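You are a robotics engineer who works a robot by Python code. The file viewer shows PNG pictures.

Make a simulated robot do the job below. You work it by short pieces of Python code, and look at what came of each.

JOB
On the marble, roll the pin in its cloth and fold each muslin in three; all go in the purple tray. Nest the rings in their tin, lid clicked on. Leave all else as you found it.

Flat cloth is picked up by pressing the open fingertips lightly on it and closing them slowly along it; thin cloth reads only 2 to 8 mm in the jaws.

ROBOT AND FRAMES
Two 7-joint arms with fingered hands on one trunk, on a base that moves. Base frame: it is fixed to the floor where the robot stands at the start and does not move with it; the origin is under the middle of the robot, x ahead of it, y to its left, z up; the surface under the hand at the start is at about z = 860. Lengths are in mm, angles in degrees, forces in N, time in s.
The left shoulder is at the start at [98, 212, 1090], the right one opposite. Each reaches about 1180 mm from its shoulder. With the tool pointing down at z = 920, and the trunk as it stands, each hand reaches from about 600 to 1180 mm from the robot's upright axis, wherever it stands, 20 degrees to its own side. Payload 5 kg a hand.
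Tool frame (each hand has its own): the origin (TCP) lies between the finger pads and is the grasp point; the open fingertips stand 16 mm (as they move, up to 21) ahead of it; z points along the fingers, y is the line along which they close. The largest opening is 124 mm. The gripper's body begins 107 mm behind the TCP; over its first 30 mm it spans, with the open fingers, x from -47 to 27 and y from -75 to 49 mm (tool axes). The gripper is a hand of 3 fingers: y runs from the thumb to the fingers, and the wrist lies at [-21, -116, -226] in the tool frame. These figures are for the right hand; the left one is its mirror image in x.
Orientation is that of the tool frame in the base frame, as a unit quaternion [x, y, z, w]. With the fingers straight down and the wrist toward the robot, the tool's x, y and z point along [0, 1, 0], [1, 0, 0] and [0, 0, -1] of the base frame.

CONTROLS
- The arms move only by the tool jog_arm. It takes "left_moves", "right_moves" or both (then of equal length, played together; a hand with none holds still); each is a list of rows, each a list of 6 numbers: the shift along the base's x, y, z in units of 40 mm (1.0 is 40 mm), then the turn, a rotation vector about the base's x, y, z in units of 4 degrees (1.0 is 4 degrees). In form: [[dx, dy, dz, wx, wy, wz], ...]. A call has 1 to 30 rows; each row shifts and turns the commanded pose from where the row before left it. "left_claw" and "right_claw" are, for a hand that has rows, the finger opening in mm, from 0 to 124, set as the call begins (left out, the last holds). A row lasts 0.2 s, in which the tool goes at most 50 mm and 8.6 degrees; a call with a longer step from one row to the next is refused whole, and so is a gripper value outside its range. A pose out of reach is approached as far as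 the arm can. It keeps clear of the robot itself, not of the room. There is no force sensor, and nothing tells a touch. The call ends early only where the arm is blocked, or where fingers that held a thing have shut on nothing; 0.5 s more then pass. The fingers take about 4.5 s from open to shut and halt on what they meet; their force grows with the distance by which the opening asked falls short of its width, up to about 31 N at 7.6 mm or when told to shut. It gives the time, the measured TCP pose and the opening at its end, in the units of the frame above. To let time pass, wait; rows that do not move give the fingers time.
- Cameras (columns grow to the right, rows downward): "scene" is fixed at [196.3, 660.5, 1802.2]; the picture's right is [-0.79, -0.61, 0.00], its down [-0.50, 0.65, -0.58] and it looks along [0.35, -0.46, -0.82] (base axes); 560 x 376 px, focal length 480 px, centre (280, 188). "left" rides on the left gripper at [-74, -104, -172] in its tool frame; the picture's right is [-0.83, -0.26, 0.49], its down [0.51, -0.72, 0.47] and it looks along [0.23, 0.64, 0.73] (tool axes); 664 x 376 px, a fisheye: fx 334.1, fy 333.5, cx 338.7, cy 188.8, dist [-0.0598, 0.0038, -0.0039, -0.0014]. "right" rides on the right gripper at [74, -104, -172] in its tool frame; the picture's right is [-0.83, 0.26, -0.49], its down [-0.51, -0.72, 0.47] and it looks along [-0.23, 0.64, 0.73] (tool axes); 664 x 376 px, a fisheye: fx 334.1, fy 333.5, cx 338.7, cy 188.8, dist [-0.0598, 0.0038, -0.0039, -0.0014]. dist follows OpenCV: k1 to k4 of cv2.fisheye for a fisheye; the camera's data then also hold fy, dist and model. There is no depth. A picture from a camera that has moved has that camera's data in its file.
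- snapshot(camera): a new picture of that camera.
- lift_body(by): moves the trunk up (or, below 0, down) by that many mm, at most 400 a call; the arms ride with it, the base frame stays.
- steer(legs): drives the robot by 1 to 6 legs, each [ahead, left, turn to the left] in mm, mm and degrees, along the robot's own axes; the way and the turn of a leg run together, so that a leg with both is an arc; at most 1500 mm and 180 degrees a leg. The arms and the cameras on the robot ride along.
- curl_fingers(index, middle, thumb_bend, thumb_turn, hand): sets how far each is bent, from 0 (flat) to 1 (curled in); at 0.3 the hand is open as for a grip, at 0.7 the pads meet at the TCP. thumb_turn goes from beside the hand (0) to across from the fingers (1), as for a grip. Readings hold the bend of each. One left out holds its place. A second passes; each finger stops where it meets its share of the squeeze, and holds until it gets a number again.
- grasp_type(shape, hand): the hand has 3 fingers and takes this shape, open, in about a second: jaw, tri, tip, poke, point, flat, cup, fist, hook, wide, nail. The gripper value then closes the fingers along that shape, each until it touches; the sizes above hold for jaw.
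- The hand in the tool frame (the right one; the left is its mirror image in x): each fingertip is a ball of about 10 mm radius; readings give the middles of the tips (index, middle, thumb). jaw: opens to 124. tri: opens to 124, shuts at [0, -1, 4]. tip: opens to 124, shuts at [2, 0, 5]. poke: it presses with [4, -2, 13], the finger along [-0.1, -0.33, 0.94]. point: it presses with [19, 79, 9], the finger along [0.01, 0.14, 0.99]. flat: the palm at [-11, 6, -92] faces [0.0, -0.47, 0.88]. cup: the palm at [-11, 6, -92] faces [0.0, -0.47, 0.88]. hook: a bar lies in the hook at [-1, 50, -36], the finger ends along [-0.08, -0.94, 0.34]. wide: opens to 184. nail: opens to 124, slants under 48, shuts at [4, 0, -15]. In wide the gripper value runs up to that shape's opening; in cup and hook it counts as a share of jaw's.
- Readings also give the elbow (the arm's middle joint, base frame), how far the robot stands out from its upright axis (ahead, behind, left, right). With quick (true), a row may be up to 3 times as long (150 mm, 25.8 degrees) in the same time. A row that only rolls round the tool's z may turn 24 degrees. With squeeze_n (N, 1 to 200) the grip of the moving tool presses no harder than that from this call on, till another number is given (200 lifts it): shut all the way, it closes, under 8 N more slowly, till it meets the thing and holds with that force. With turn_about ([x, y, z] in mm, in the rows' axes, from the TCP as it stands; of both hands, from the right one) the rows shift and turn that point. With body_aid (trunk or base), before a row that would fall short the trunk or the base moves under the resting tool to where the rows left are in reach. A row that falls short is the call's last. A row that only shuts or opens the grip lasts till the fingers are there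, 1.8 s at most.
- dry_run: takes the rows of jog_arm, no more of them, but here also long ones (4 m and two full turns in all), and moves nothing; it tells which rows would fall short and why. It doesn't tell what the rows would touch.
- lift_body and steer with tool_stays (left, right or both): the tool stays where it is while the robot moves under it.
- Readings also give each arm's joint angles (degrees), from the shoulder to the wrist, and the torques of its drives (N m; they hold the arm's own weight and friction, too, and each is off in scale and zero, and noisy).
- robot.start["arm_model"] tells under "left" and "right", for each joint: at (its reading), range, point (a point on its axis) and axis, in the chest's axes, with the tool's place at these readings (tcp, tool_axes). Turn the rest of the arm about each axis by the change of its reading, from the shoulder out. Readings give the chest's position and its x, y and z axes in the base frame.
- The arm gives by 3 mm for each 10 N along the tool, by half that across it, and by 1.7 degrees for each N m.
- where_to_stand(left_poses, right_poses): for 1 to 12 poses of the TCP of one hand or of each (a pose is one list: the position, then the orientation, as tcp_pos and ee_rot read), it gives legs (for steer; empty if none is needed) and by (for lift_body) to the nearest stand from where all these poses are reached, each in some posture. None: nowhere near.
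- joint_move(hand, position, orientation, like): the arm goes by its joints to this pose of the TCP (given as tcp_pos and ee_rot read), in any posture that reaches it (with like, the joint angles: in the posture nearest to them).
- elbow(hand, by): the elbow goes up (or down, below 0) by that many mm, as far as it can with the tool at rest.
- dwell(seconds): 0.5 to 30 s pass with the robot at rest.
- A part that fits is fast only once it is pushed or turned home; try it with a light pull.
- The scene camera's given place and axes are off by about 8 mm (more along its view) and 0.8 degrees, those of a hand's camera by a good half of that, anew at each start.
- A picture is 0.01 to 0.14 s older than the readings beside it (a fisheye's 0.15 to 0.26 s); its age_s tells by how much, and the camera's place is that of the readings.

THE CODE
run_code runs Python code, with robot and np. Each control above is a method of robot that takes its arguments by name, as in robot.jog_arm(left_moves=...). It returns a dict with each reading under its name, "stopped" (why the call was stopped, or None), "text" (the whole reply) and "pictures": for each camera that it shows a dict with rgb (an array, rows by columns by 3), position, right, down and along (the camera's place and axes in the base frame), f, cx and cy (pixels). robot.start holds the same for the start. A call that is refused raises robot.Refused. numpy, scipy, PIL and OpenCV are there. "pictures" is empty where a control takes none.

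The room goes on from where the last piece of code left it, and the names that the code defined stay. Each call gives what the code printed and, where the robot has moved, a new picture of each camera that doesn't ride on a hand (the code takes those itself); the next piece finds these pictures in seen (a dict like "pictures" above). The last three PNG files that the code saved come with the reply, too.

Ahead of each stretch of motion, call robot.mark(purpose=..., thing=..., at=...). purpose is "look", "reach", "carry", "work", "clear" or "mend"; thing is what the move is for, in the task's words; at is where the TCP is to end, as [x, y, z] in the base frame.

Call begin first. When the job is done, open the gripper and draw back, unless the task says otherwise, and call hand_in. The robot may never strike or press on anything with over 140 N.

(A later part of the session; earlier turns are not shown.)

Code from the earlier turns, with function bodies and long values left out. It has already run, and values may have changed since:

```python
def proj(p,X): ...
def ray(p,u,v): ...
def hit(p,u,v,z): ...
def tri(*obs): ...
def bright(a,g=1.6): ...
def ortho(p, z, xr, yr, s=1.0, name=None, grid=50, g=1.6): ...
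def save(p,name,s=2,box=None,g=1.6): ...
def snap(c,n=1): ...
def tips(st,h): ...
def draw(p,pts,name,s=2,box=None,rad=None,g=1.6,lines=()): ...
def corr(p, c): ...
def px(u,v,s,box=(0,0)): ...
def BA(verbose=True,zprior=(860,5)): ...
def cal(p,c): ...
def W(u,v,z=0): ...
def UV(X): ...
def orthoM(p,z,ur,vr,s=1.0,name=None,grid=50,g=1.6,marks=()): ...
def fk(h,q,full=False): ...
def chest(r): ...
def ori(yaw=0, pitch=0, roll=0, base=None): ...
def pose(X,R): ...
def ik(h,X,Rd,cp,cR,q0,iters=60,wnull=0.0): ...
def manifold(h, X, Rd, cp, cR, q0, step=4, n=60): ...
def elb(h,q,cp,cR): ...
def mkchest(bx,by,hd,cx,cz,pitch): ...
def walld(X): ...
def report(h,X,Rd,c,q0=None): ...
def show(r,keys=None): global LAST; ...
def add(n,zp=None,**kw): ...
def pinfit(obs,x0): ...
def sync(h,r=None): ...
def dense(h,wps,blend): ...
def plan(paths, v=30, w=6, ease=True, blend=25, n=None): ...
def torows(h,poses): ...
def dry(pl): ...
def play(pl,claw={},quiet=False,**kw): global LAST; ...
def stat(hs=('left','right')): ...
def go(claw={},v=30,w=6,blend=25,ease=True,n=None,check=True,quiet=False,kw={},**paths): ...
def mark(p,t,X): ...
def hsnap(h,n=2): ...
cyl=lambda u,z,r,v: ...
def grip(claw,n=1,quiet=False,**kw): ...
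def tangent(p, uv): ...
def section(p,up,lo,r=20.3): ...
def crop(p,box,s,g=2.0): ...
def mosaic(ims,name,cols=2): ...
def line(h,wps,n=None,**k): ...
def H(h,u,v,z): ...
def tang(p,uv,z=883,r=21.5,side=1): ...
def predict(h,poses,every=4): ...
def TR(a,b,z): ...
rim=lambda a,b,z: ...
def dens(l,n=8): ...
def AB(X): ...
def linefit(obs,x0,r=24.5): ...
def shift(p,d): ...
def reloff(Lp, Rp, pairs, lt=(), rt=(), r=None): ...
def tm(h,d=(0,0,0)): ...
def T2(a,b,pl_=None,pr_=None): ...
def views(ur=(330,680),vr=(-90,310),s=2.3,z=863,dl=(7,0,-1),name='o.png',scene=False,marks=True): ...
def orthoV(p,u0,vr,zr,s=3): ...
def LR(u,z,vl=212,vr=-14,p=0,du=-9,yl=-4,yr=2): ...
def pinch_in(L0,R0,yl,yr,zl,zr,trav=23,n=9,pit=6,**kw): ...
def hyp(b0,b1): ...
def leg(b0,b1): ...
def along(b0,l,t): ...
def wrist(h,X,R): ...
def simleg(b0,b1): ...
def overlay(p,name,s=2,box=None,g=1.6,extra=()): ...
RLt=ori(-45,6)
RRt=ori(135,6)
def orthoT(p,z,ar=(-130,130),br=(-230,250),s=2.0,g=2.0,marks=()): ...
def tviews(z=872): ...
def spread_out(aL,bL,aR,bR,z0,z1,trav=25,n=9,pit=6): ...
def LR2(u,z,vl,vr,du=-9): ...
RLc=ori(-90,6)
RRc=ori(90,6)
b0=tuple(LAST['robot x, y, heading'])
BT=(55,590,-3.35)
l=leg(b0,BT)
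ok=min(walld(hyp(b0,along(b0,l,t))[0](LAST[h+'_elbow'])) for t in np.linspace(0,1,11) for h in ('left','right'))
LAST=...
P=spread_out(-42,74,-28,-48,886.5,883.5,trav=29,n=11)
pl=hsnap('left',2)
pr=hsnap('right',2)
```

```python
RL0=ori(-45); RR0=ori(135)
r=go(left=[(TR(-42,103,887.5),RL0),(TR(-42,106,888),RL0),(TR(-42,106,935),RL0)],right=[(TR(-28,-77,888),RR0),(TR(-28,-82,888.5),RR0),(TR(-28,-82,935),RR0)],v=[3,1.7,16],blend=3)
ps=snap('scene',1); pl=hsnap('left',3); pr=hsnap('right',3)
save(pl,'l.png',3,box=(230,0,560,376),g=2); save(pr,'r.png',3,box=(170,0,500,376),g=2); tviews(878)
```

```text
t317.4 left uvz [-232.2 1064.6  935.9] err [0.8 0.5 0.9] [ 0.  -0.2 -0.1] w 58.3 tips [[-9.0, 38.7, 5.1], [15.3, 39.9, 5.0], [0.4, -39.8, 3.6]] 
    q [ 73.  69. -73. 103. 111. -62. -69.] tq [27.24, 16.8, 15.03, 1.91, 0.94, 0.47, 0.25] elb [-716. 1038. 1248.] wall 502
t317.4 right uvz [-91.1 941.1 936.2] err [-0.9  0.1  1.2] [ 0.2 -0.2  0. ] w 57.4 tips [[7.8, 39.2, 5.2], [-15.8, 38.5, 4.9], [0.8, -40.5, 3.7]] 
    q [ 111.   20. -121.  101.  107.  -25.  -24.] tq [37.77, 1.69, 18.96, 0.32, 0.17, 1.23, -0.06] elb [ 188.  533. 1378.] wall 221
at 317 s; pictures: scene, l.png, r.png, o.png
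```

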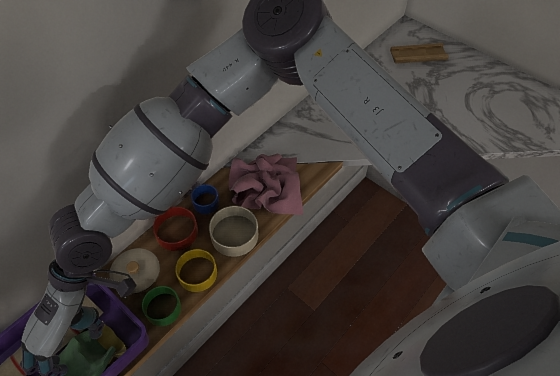

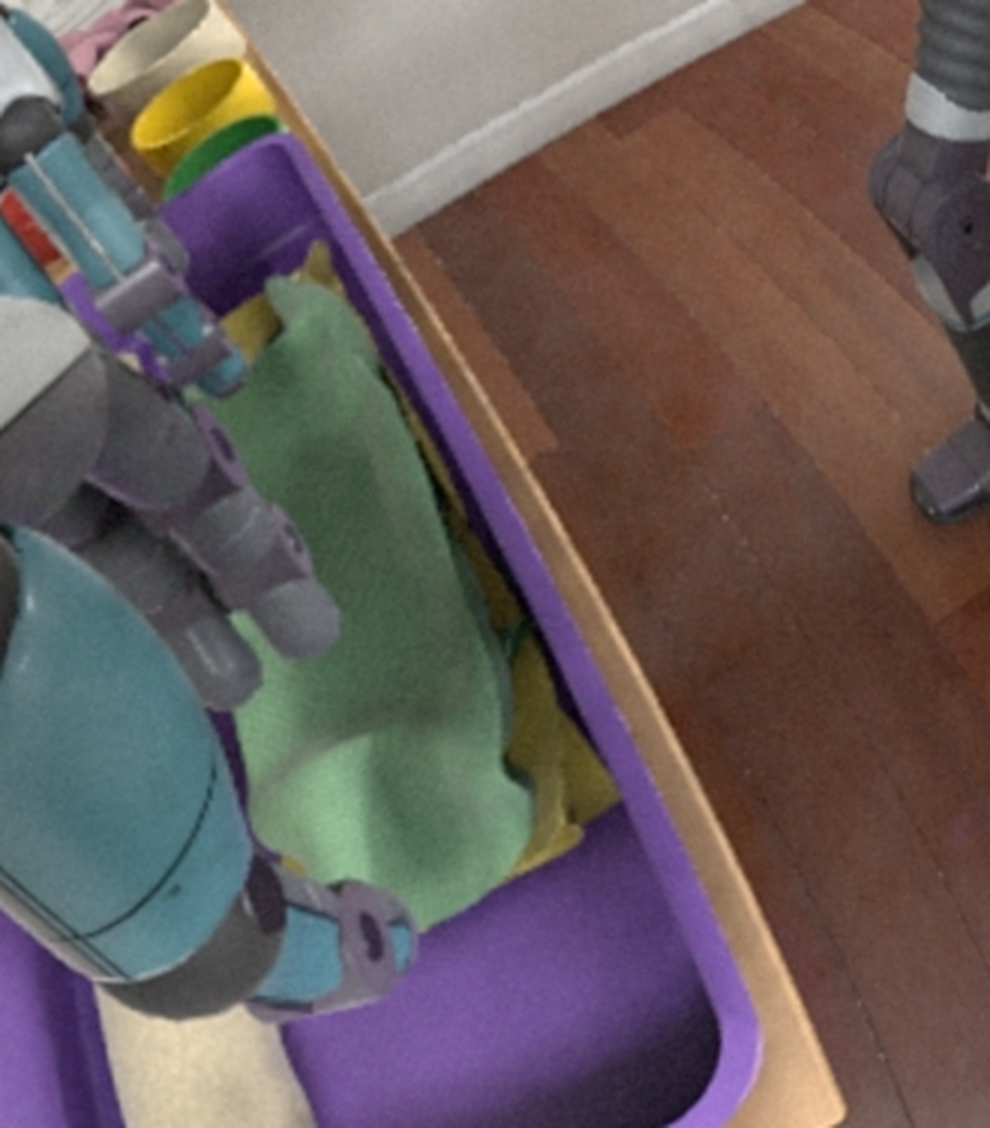

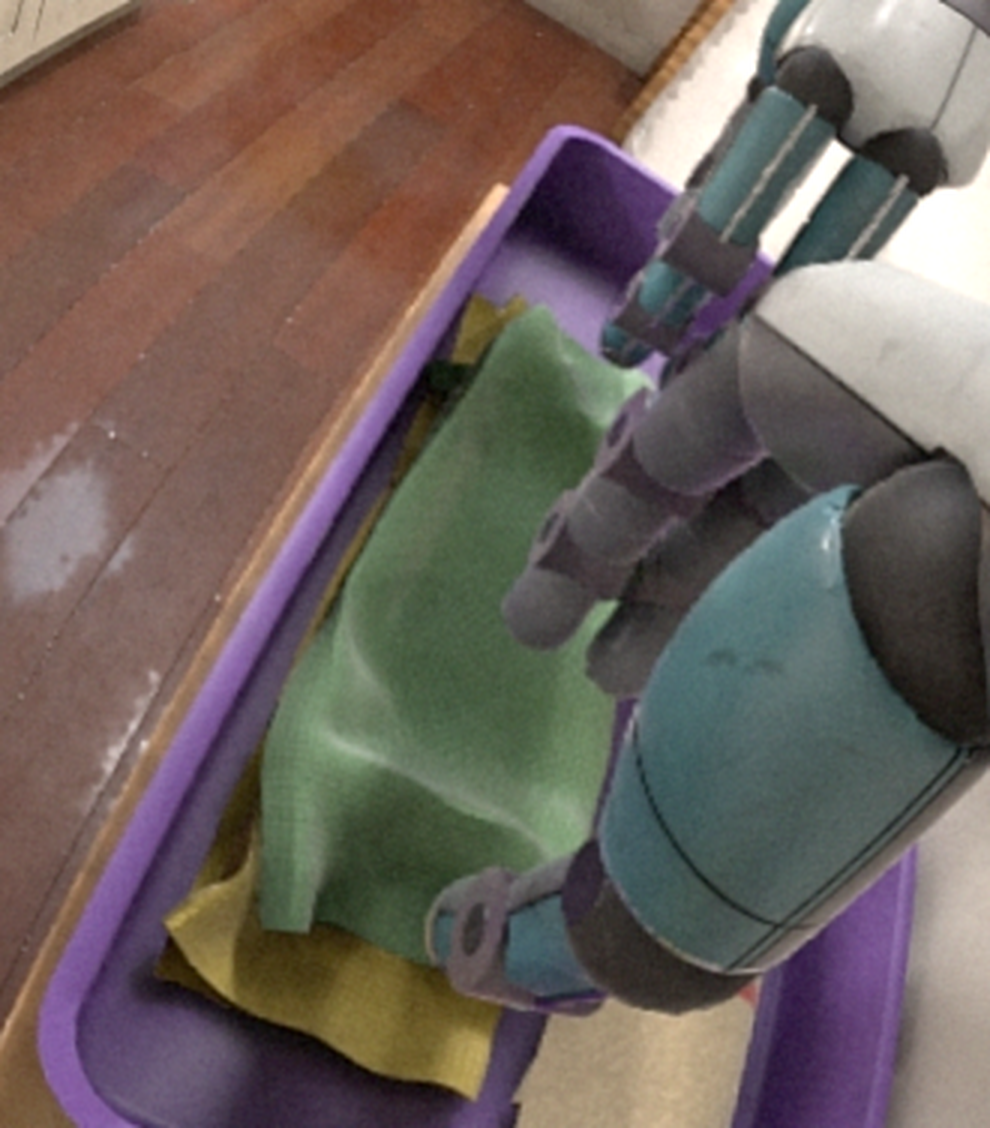

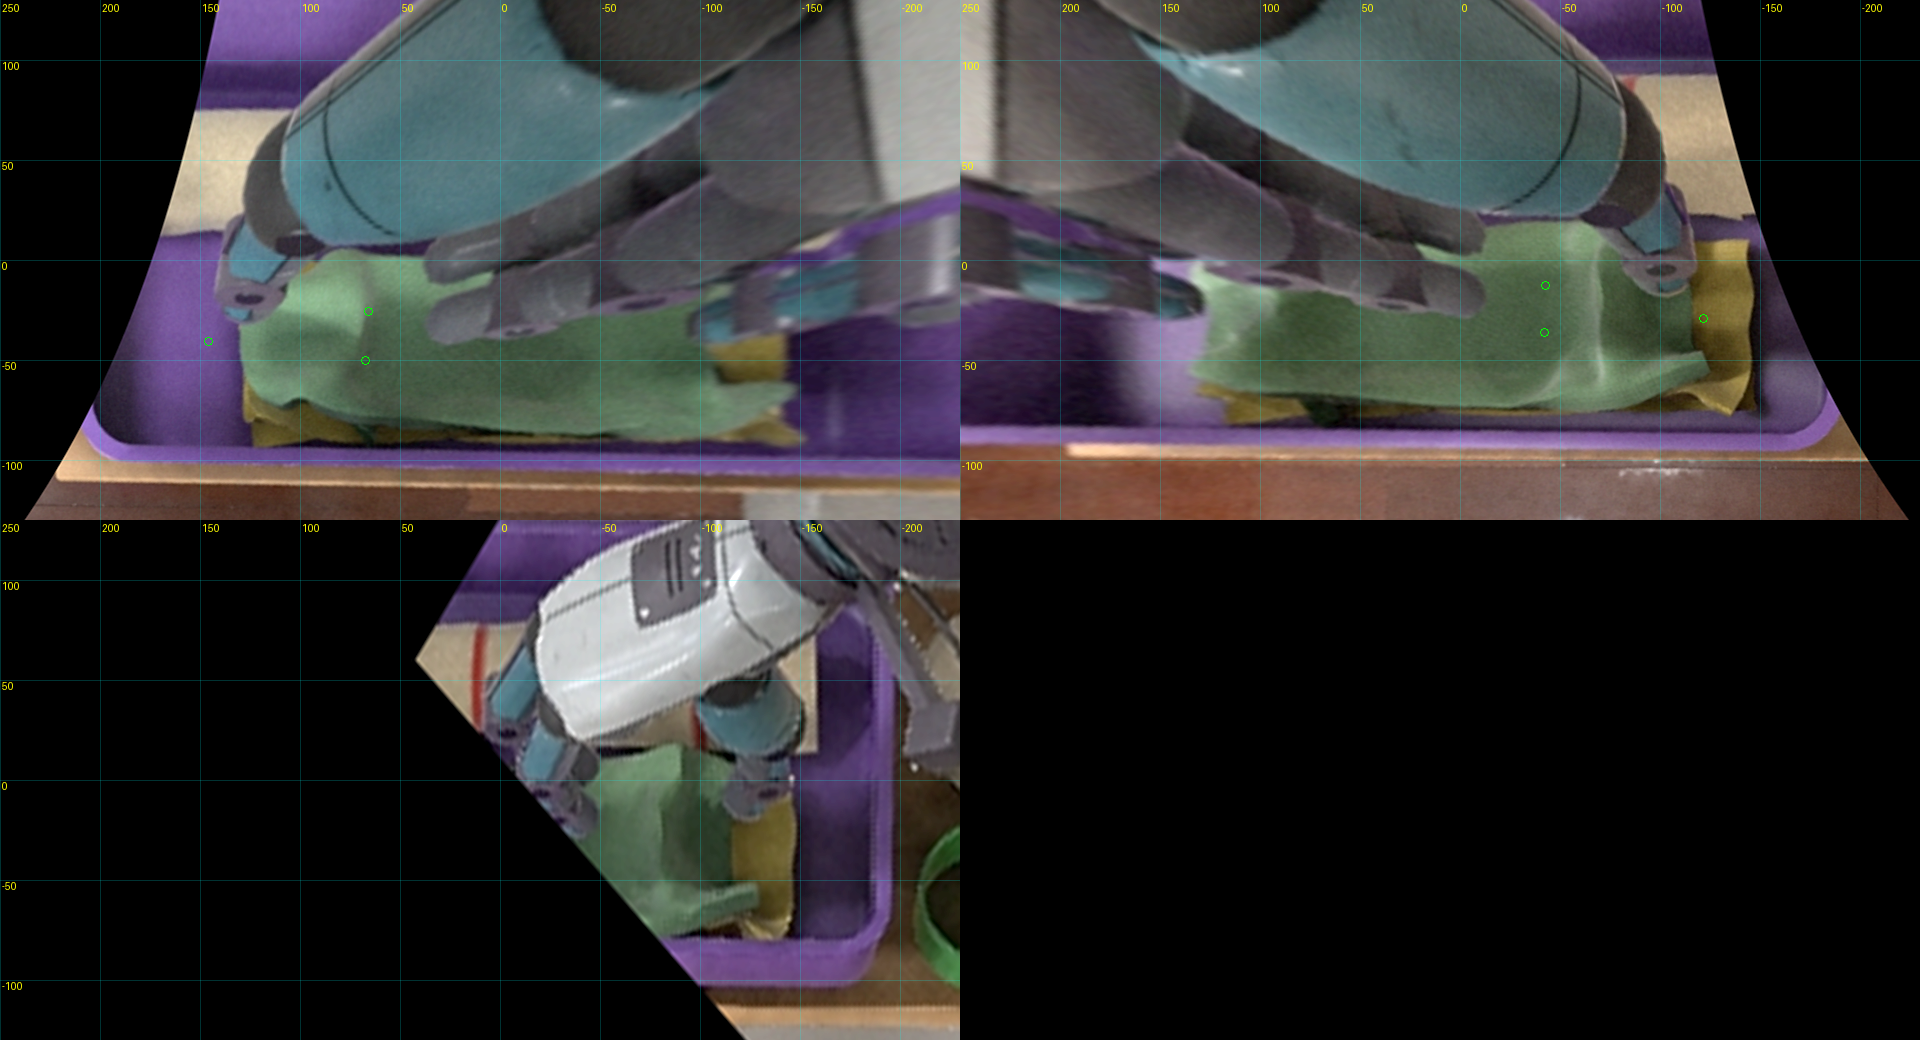

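```python
pl=hsnap('left',10); pr=hsnap('right',10)
mosaic([crop(pl,(300,180,450,325),6,2.3),crop(pr,(285,85,395,185),8,2.3)],'o.png',2)
mosaic([crop(pl,(300,60,400,170),8,2.3),crop(pr,(210,215,380,376),5.4,2.3)],'o2.png',2)
```

```text
at 317 s; pictures: o.png, o2.png
```

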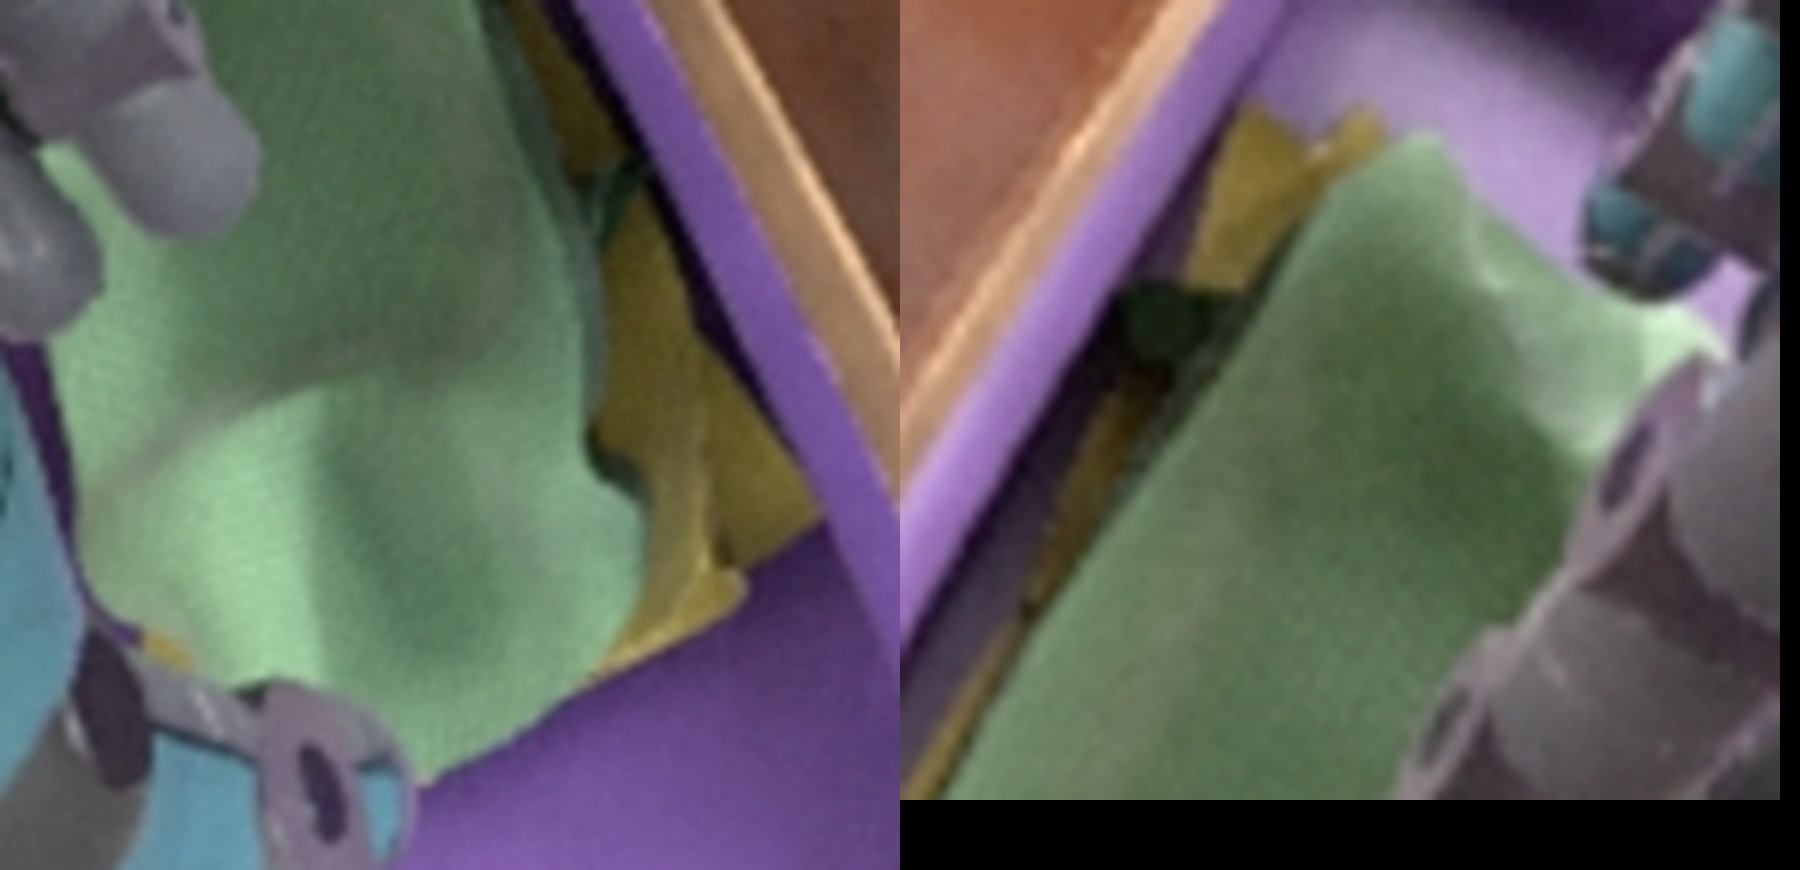

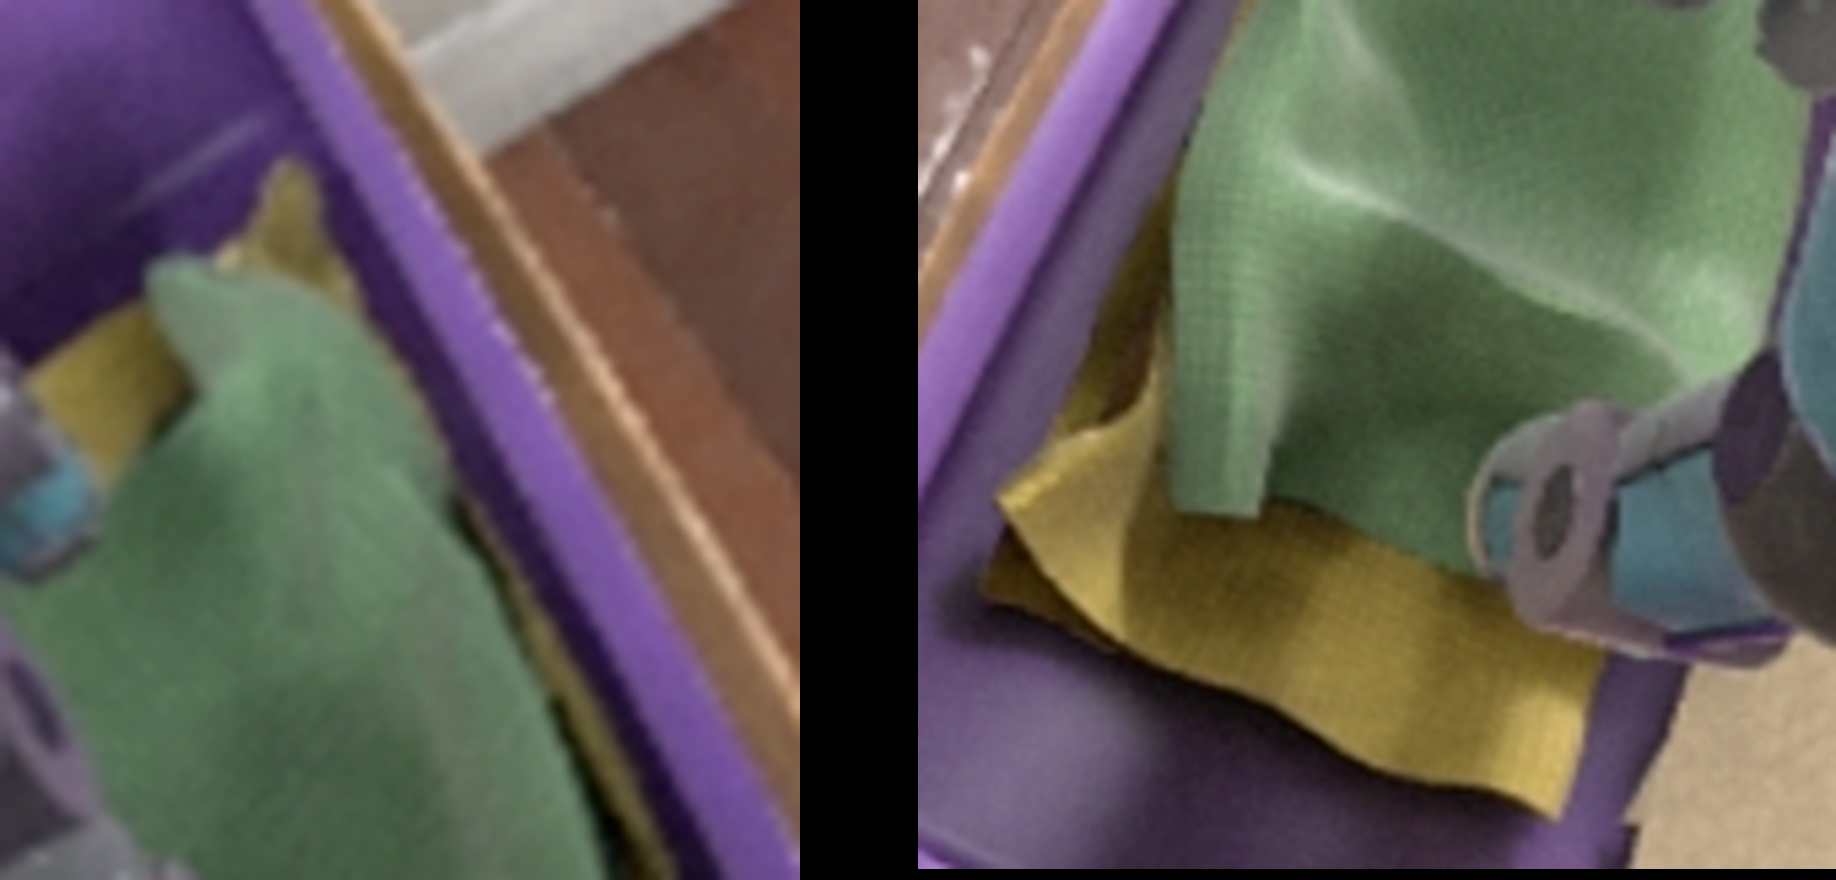

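```python
mark('mend','green muslin',TR(-85,50,882))
r=robot.grasp_type(shape='poke',hand='left'); LAST=r
print(r['stopped'],r['left_fingertips'],r['left_bend'])
# fin position
pls=shift(pl,TR(12,0,0)-TR(0,0,0))
for a,b in [((300+640/6,180+160/6),(285+(1125-900)/8,85+290/8)),((300+590/6,180+245/6),(285+(1235-900)/8,85+295/8))]:
    print(AB(hit(pl,*a,875)),AB(hit(pl,*a,885)),AB(hit(pr,*b,875)),AB(hit(pr,*b,885)))
im=orthoT(pl,914,ar=(-130,0),br=(-20,220),s=5); im2=orthoT(pl,875,ar=(-130,0),br=(-20,220),s=5)
mosaic([im,im2],'o.png',1)
```

```text
None [[-4.7, 6.0, 5.1], [12.7, -3.8, -54.1], [-17.7, -0.7, -42.3]] [0.68, 0.91, 1.0, 0.89]
[-92.4  63.1 875. ] [-93.4  69.5 885. ] [-82.   72.4 875. ] [-82.8  61.2 885. ]
[-80.9  70.8 875. ] [-82.4  76.9 885. ] [-69.   83.3 875. ] [-70.3  71.7 885. ]
at 319 s; pictures: scene, o.png
```

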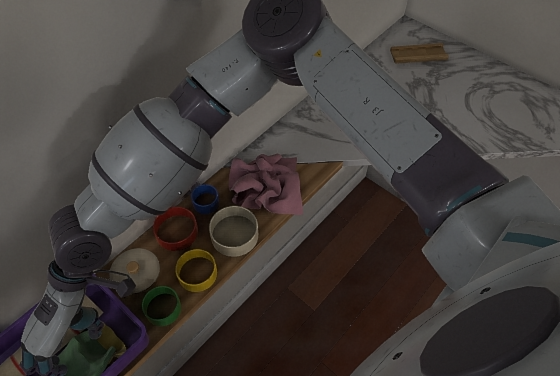

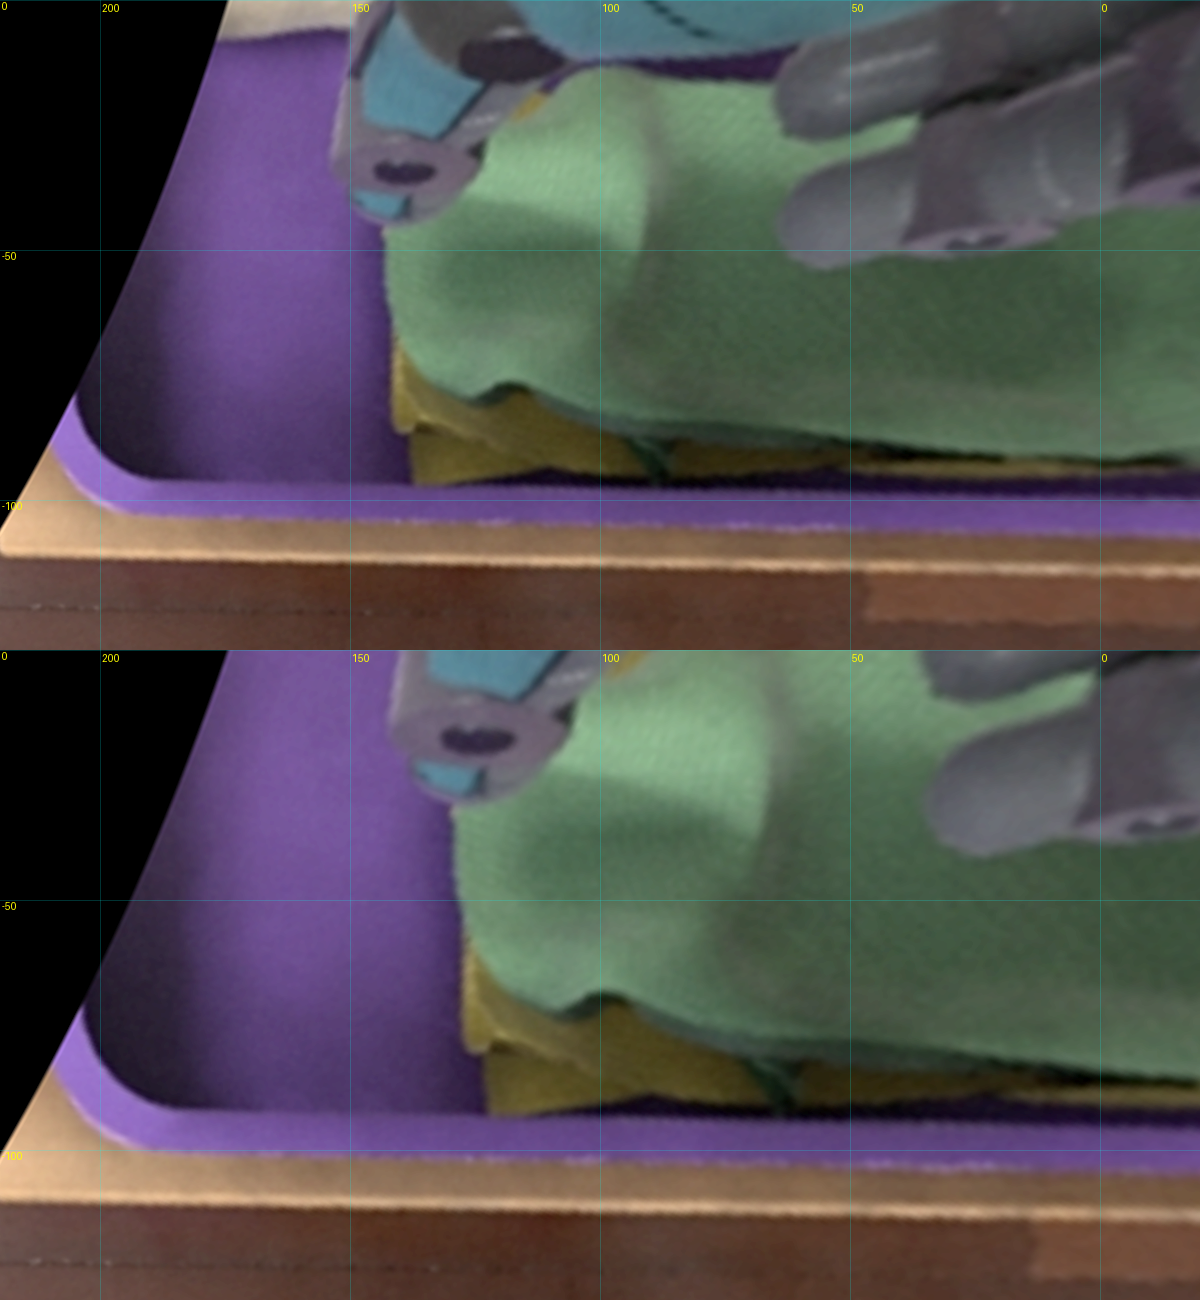

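```python
Rpk=ori(-45,0,-16); tp=np.array(LAST['left_fingertips'][0])
PK=lambda a,b,z:(TR(a,b,z)-Rpk@tp,Rpk)
r=go(left=[PK(-82,55,915),PK(-85.5,51,895),PK(-85.5,54,884)],right=[(TR(-46,-106,915),RR0),(TR(-46,-108,896),RR0),(TR(-46,-108,884),RR0)],v=[18,12,6],blend=8)
pl=hsnap('left',4); pr=hsnap('right',4)
save(pl,'l.png',3,box=(230,0,560,376),g=2.2); save(pr,'r.png',3,box=(170,0,500,376),g=2.2)
```

```text
t321.0 left uvz [-227.1 1005.5  888.1] err [-0.   0.5  0.5] [ 0.1 -0.1 -0.1] w 0.0 tips [[-3.9, 0.8, 4.5], [13.1, -4.3, -56.3], [-8.2, -3.7, -50.1]] 
    q [ 71.  62. -77.  98. 114. -69. -61.] tq [28.85, 15.48, 14.55, 3.69, 0.95, 0.22, 0.25] elb [-667. 1047. 1215.] wall 462
t321.0 right uvz [-85.3 910.6 885.2] err [-0.8  0.6  1.2] [ 0.2 -0.1  0. ] w 57.4 tips [[7.8, 39.2, 5.2], [-15.8, 38.5, 4.9], [0.8, -40.5, 3.7]] 
    q [ 108.   22. -124.  102.  103.  -21.  -24.] tq [34.73, 1.24, 16.61, 0.58, -0.09, 0.8, -0.14] elb [ 195.  522. 1354.] wall 224
at 321 s; pictures: scene, l.png, r.png
```

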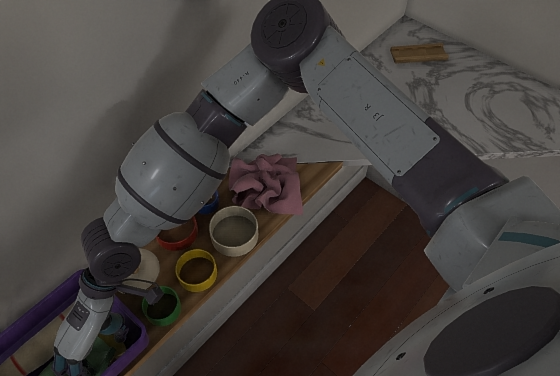

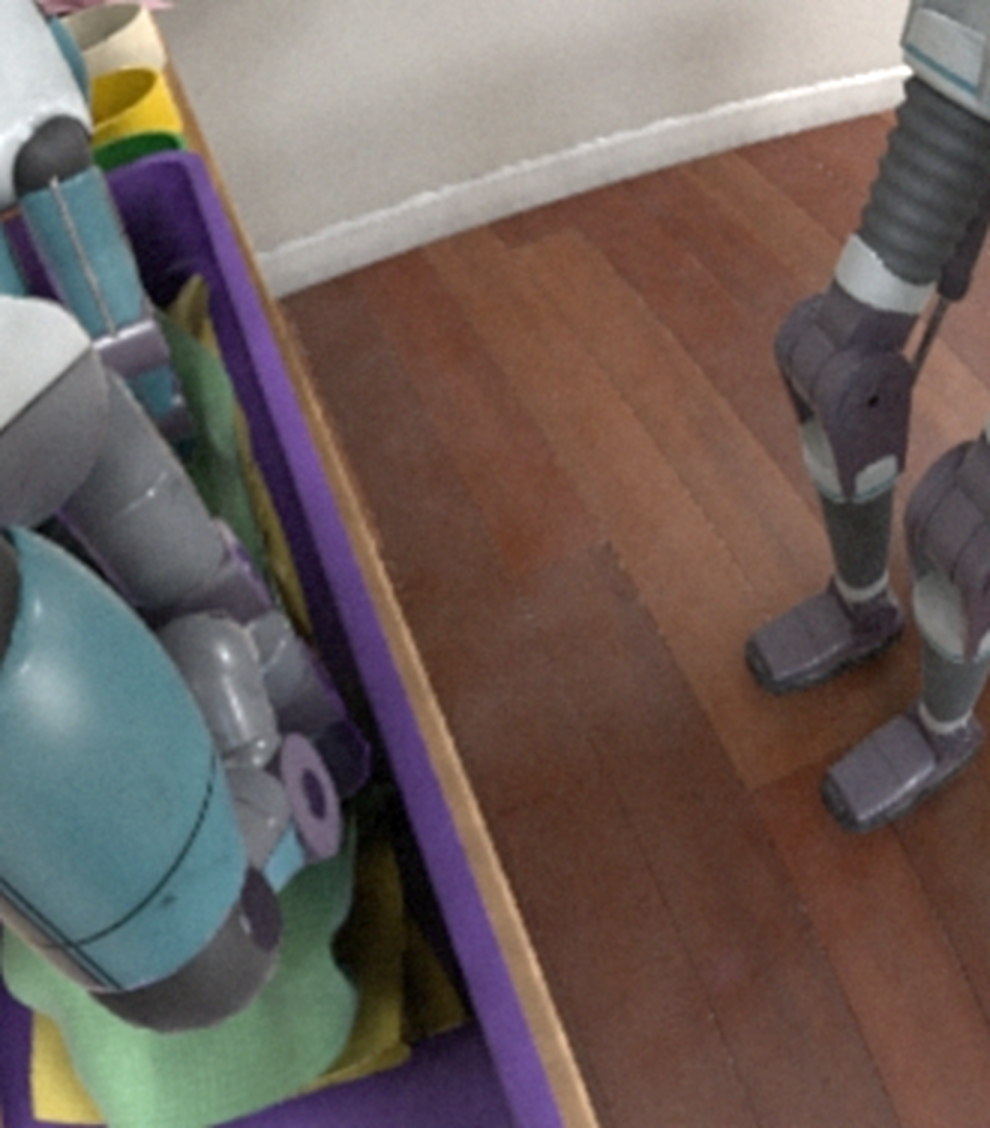

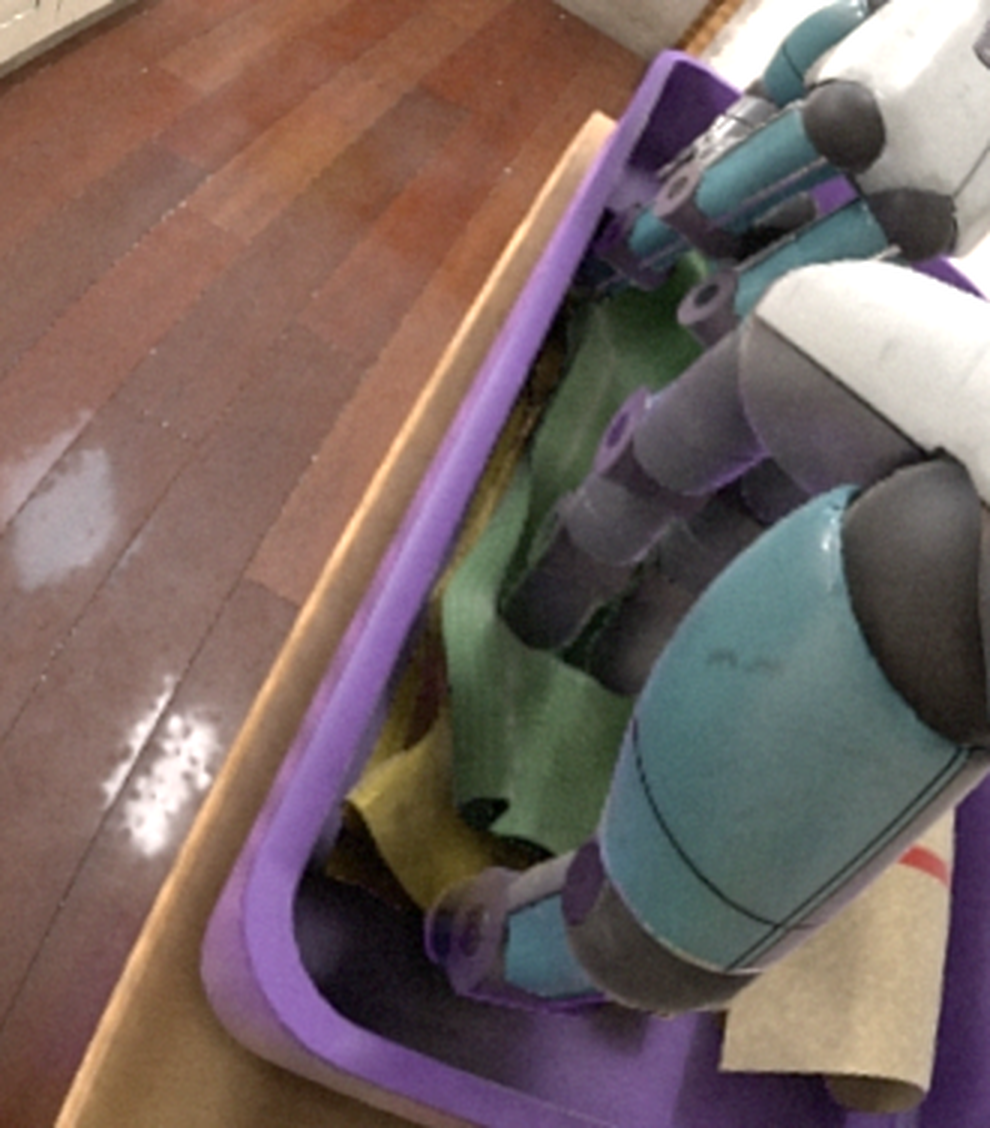

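```python
tp=np.array(LAST['left_fingertips'][0]); print(AB(tips(LAST,'left')[0]))
r=go(left=[PK(-86,66,877.5),PK(-86,100,877.5)],v=[4,9],blend=2)
pl=hsnap('left',4); pr=hsnap('right',4)
save(pl,'l.png',3,box=(230,0,560,376),g=2.4); save(pr,'r.png',6,box=(280,0,430,190),g=2.4)
```

```text
[-84.2  59.6 884.8]
t323.3 left uvz [-256.5 1033.3  881.8] err [0.4 0.5 1. ] [ 0.3 -0.3 -0. ] w 0.0 tips [[-5.5, 1.0, 4.7], [13.1, -4.3, -56.3], [-8.2, -3.7, -50.1]] 
    q [ 70.  64. -76.  96. 115. -71. -66.] tq [29.22, 15.95, 14.16, 2.29, 1.03, 0.01, 0.34] elb [-684. 1042. 1219.] wall 477
at 323 s; pictures: scene, l.png, r.png
```

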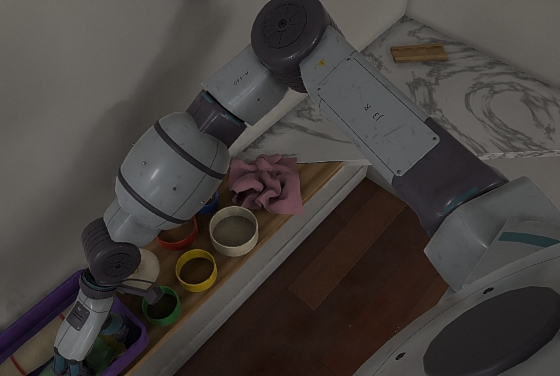

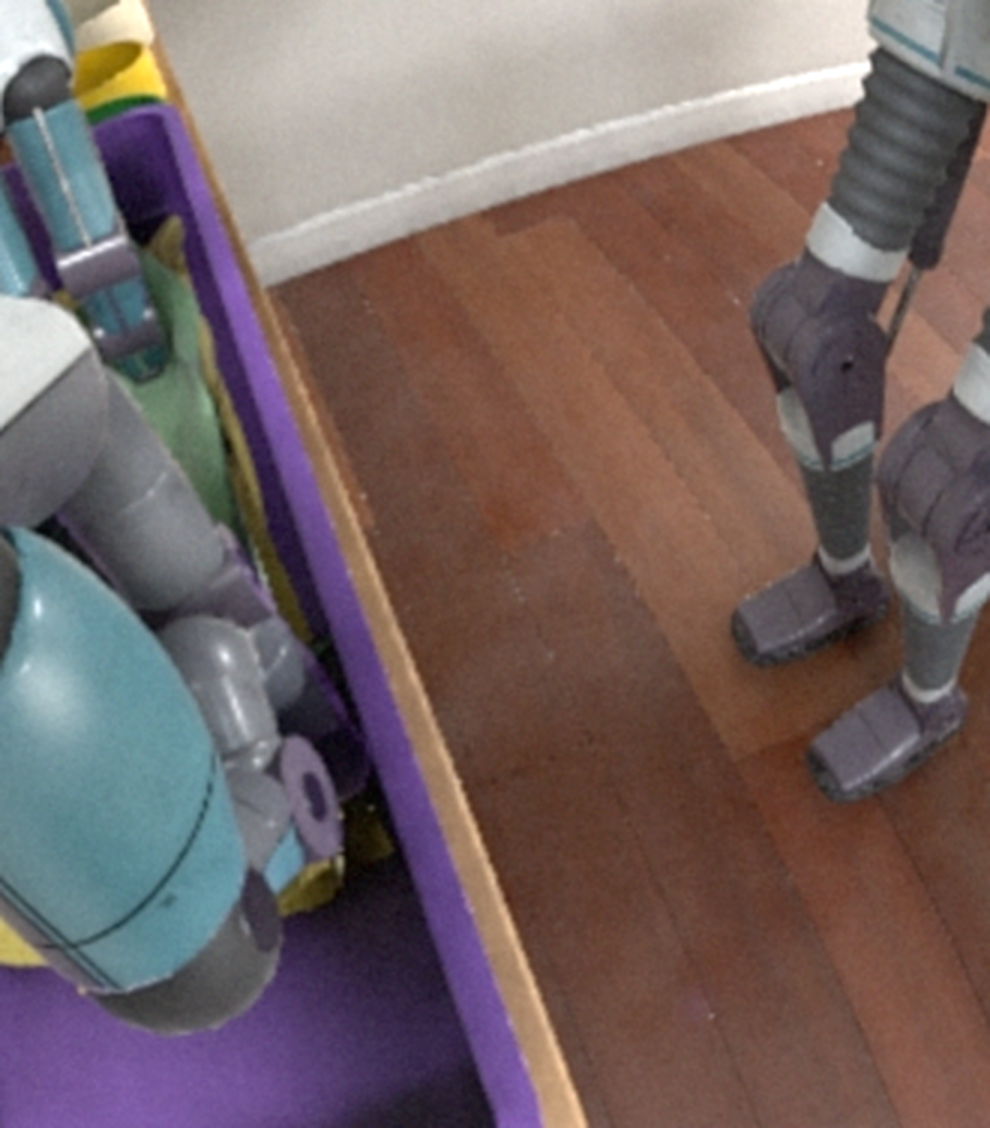

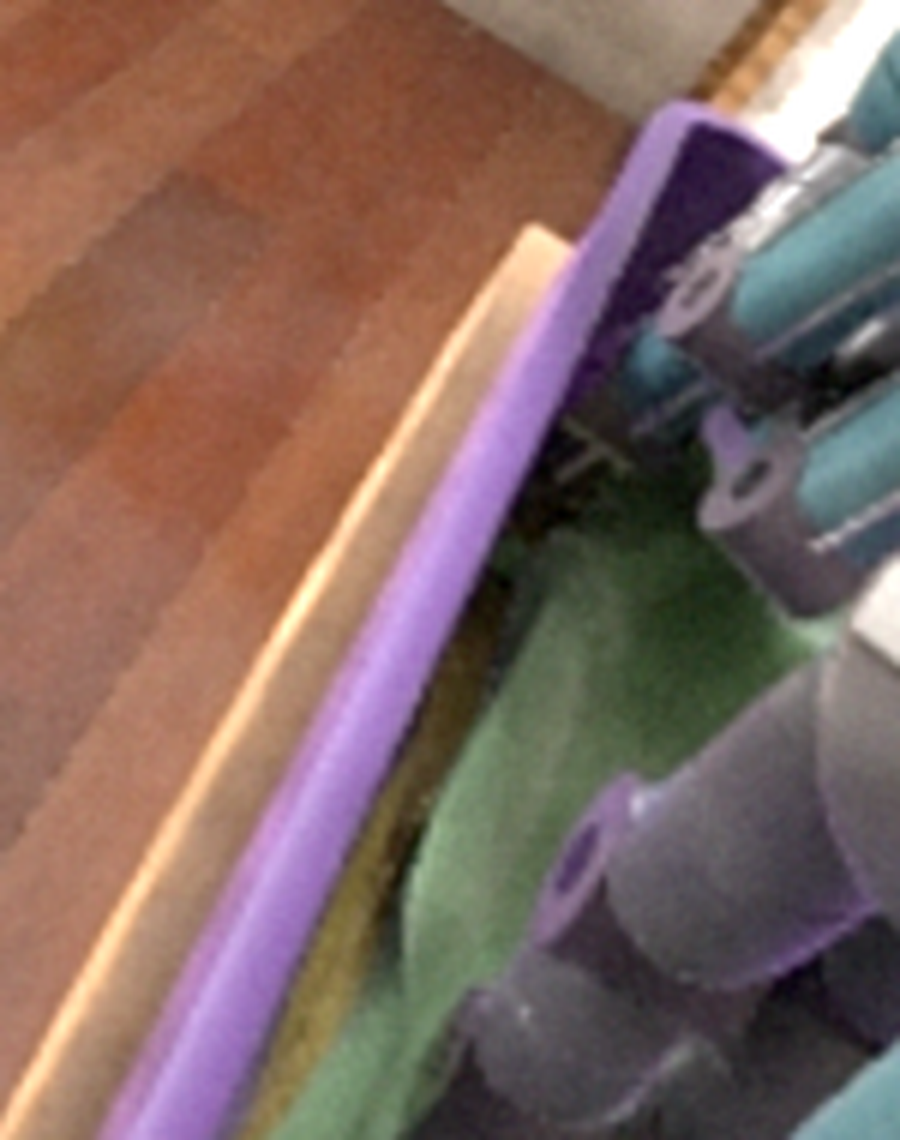

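```python
pl=hsnap('left',16); pr=hsnap('right',16)
mosaic([crop(pl,(295,170,385,310),7,3.6),crop(pr,(340,55,410,130),13,3.6)],'o.png',2)
print(AB(hit(pl,230+320/3,640/3,873)),AB(hit(pr,280+510/6,555/6,873)))
```

```text
[-92.9  63.9 873. ] [-73.   73.4 873. ]
at 323 s; pictures: o.png
```

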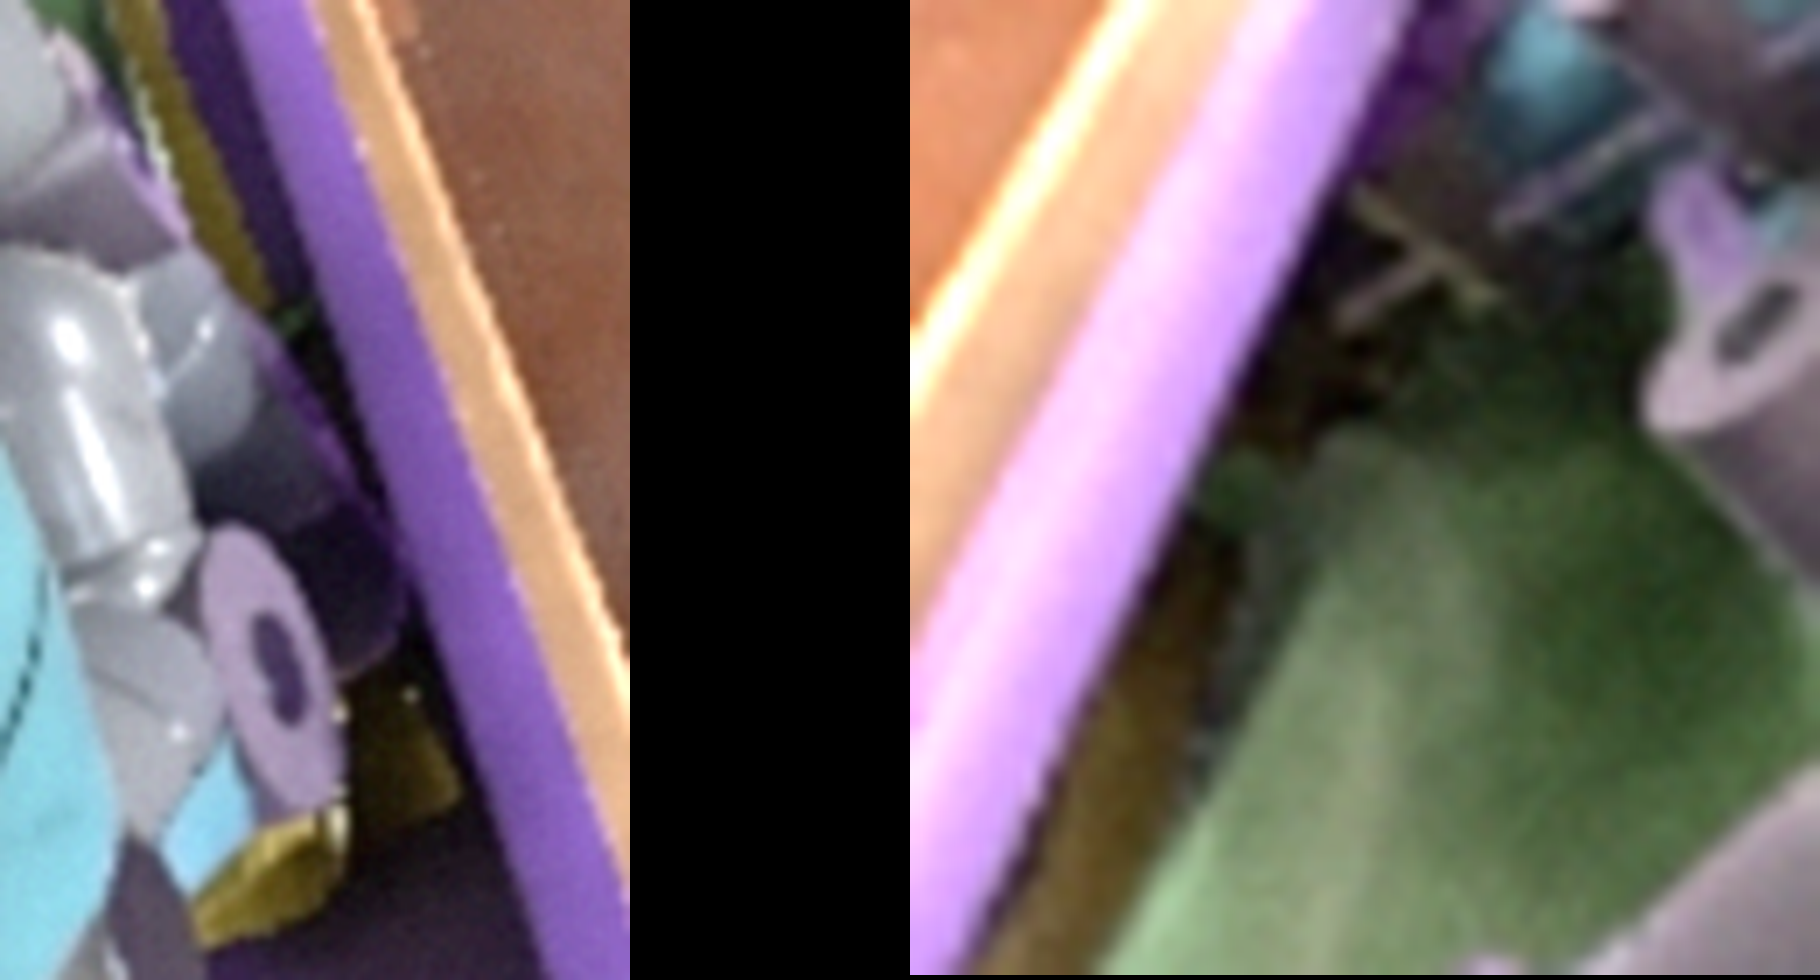

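```python
mark('mend','green muslin',TR(-40,-128,886))
Pl=[];Pr=[]
n=10
for k in range(1,n+1):
    f=k/n; pit=-12*min(1,3*f); w=max(22,58-5.5*max(0,k-1)); R_=ori(135,pit)
    tipm=np.array([-4,w/2+10,5.0])
    tgt=TR(-42+8*f,-69-38*f,880.3)
    Pr.append((tgt-R_@tipm,R_)); Pl.append(PK(-84,104,876.3))
print(AB(np.mean(tips(LAST,'right')[:2],0)))
r=play({'left':Pl,'right':Pr},{'right':22})
print([AB(t) for t in tips(LAST,'right')])
ps=snap('scene',2); pl=hsnap('left',6); pr=hsnap('right',6)
save(pl,'l.png',3,box=(200,0,530,376),g=2.4); save(pr,'r.png',3,box=(170,0,500,376),g=2.4); tviews(876)
```

```text
[-42.3 -68.2 880.1]
t325.8 left uvz [-258.3 1037.8  880.3] err [0.  0.7 0.7] [ 0.3 -0.3 -0. ] w 0.0 tips [[-5.5, 1.0, 4.7], [13.1, -4.3, -56.3], [-8.2, -3.7, -50.1]] 
    q [ 71.  64. -77.  95. 116. -71. -67.] tq [28.96, 17.01, 13.53, 2.92, 1.12, -0.09, 0.19] elb [-684. 1043. 1221.] wall 476
t325.8 right uvz [-66.6 903.2 890.7] err [-0.8  0.7  1.1] [ 0.1 -0.2 -0.1] w 12.2 tips [[7.8, 13.1, 4.8], [-15.7, 15.6, 5.2], [0.5, -16.4, 3.0]] 
    q [ 112.   17. -127.  100.  100.  -30.  -16.] tq [35.99, 1.22, 16.42, -0.52, -0.08, 0.84, -0.06] elb [ 174.  554. 1388.] wall 216
[array([ -45.9, -113.6,  883.2]), array([ -22.4, -111.3,  882.4]), array([ -38.7, -142.1,  891.2])]
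at 326 s; pictures: scene, l.png, r.png, o.png
```

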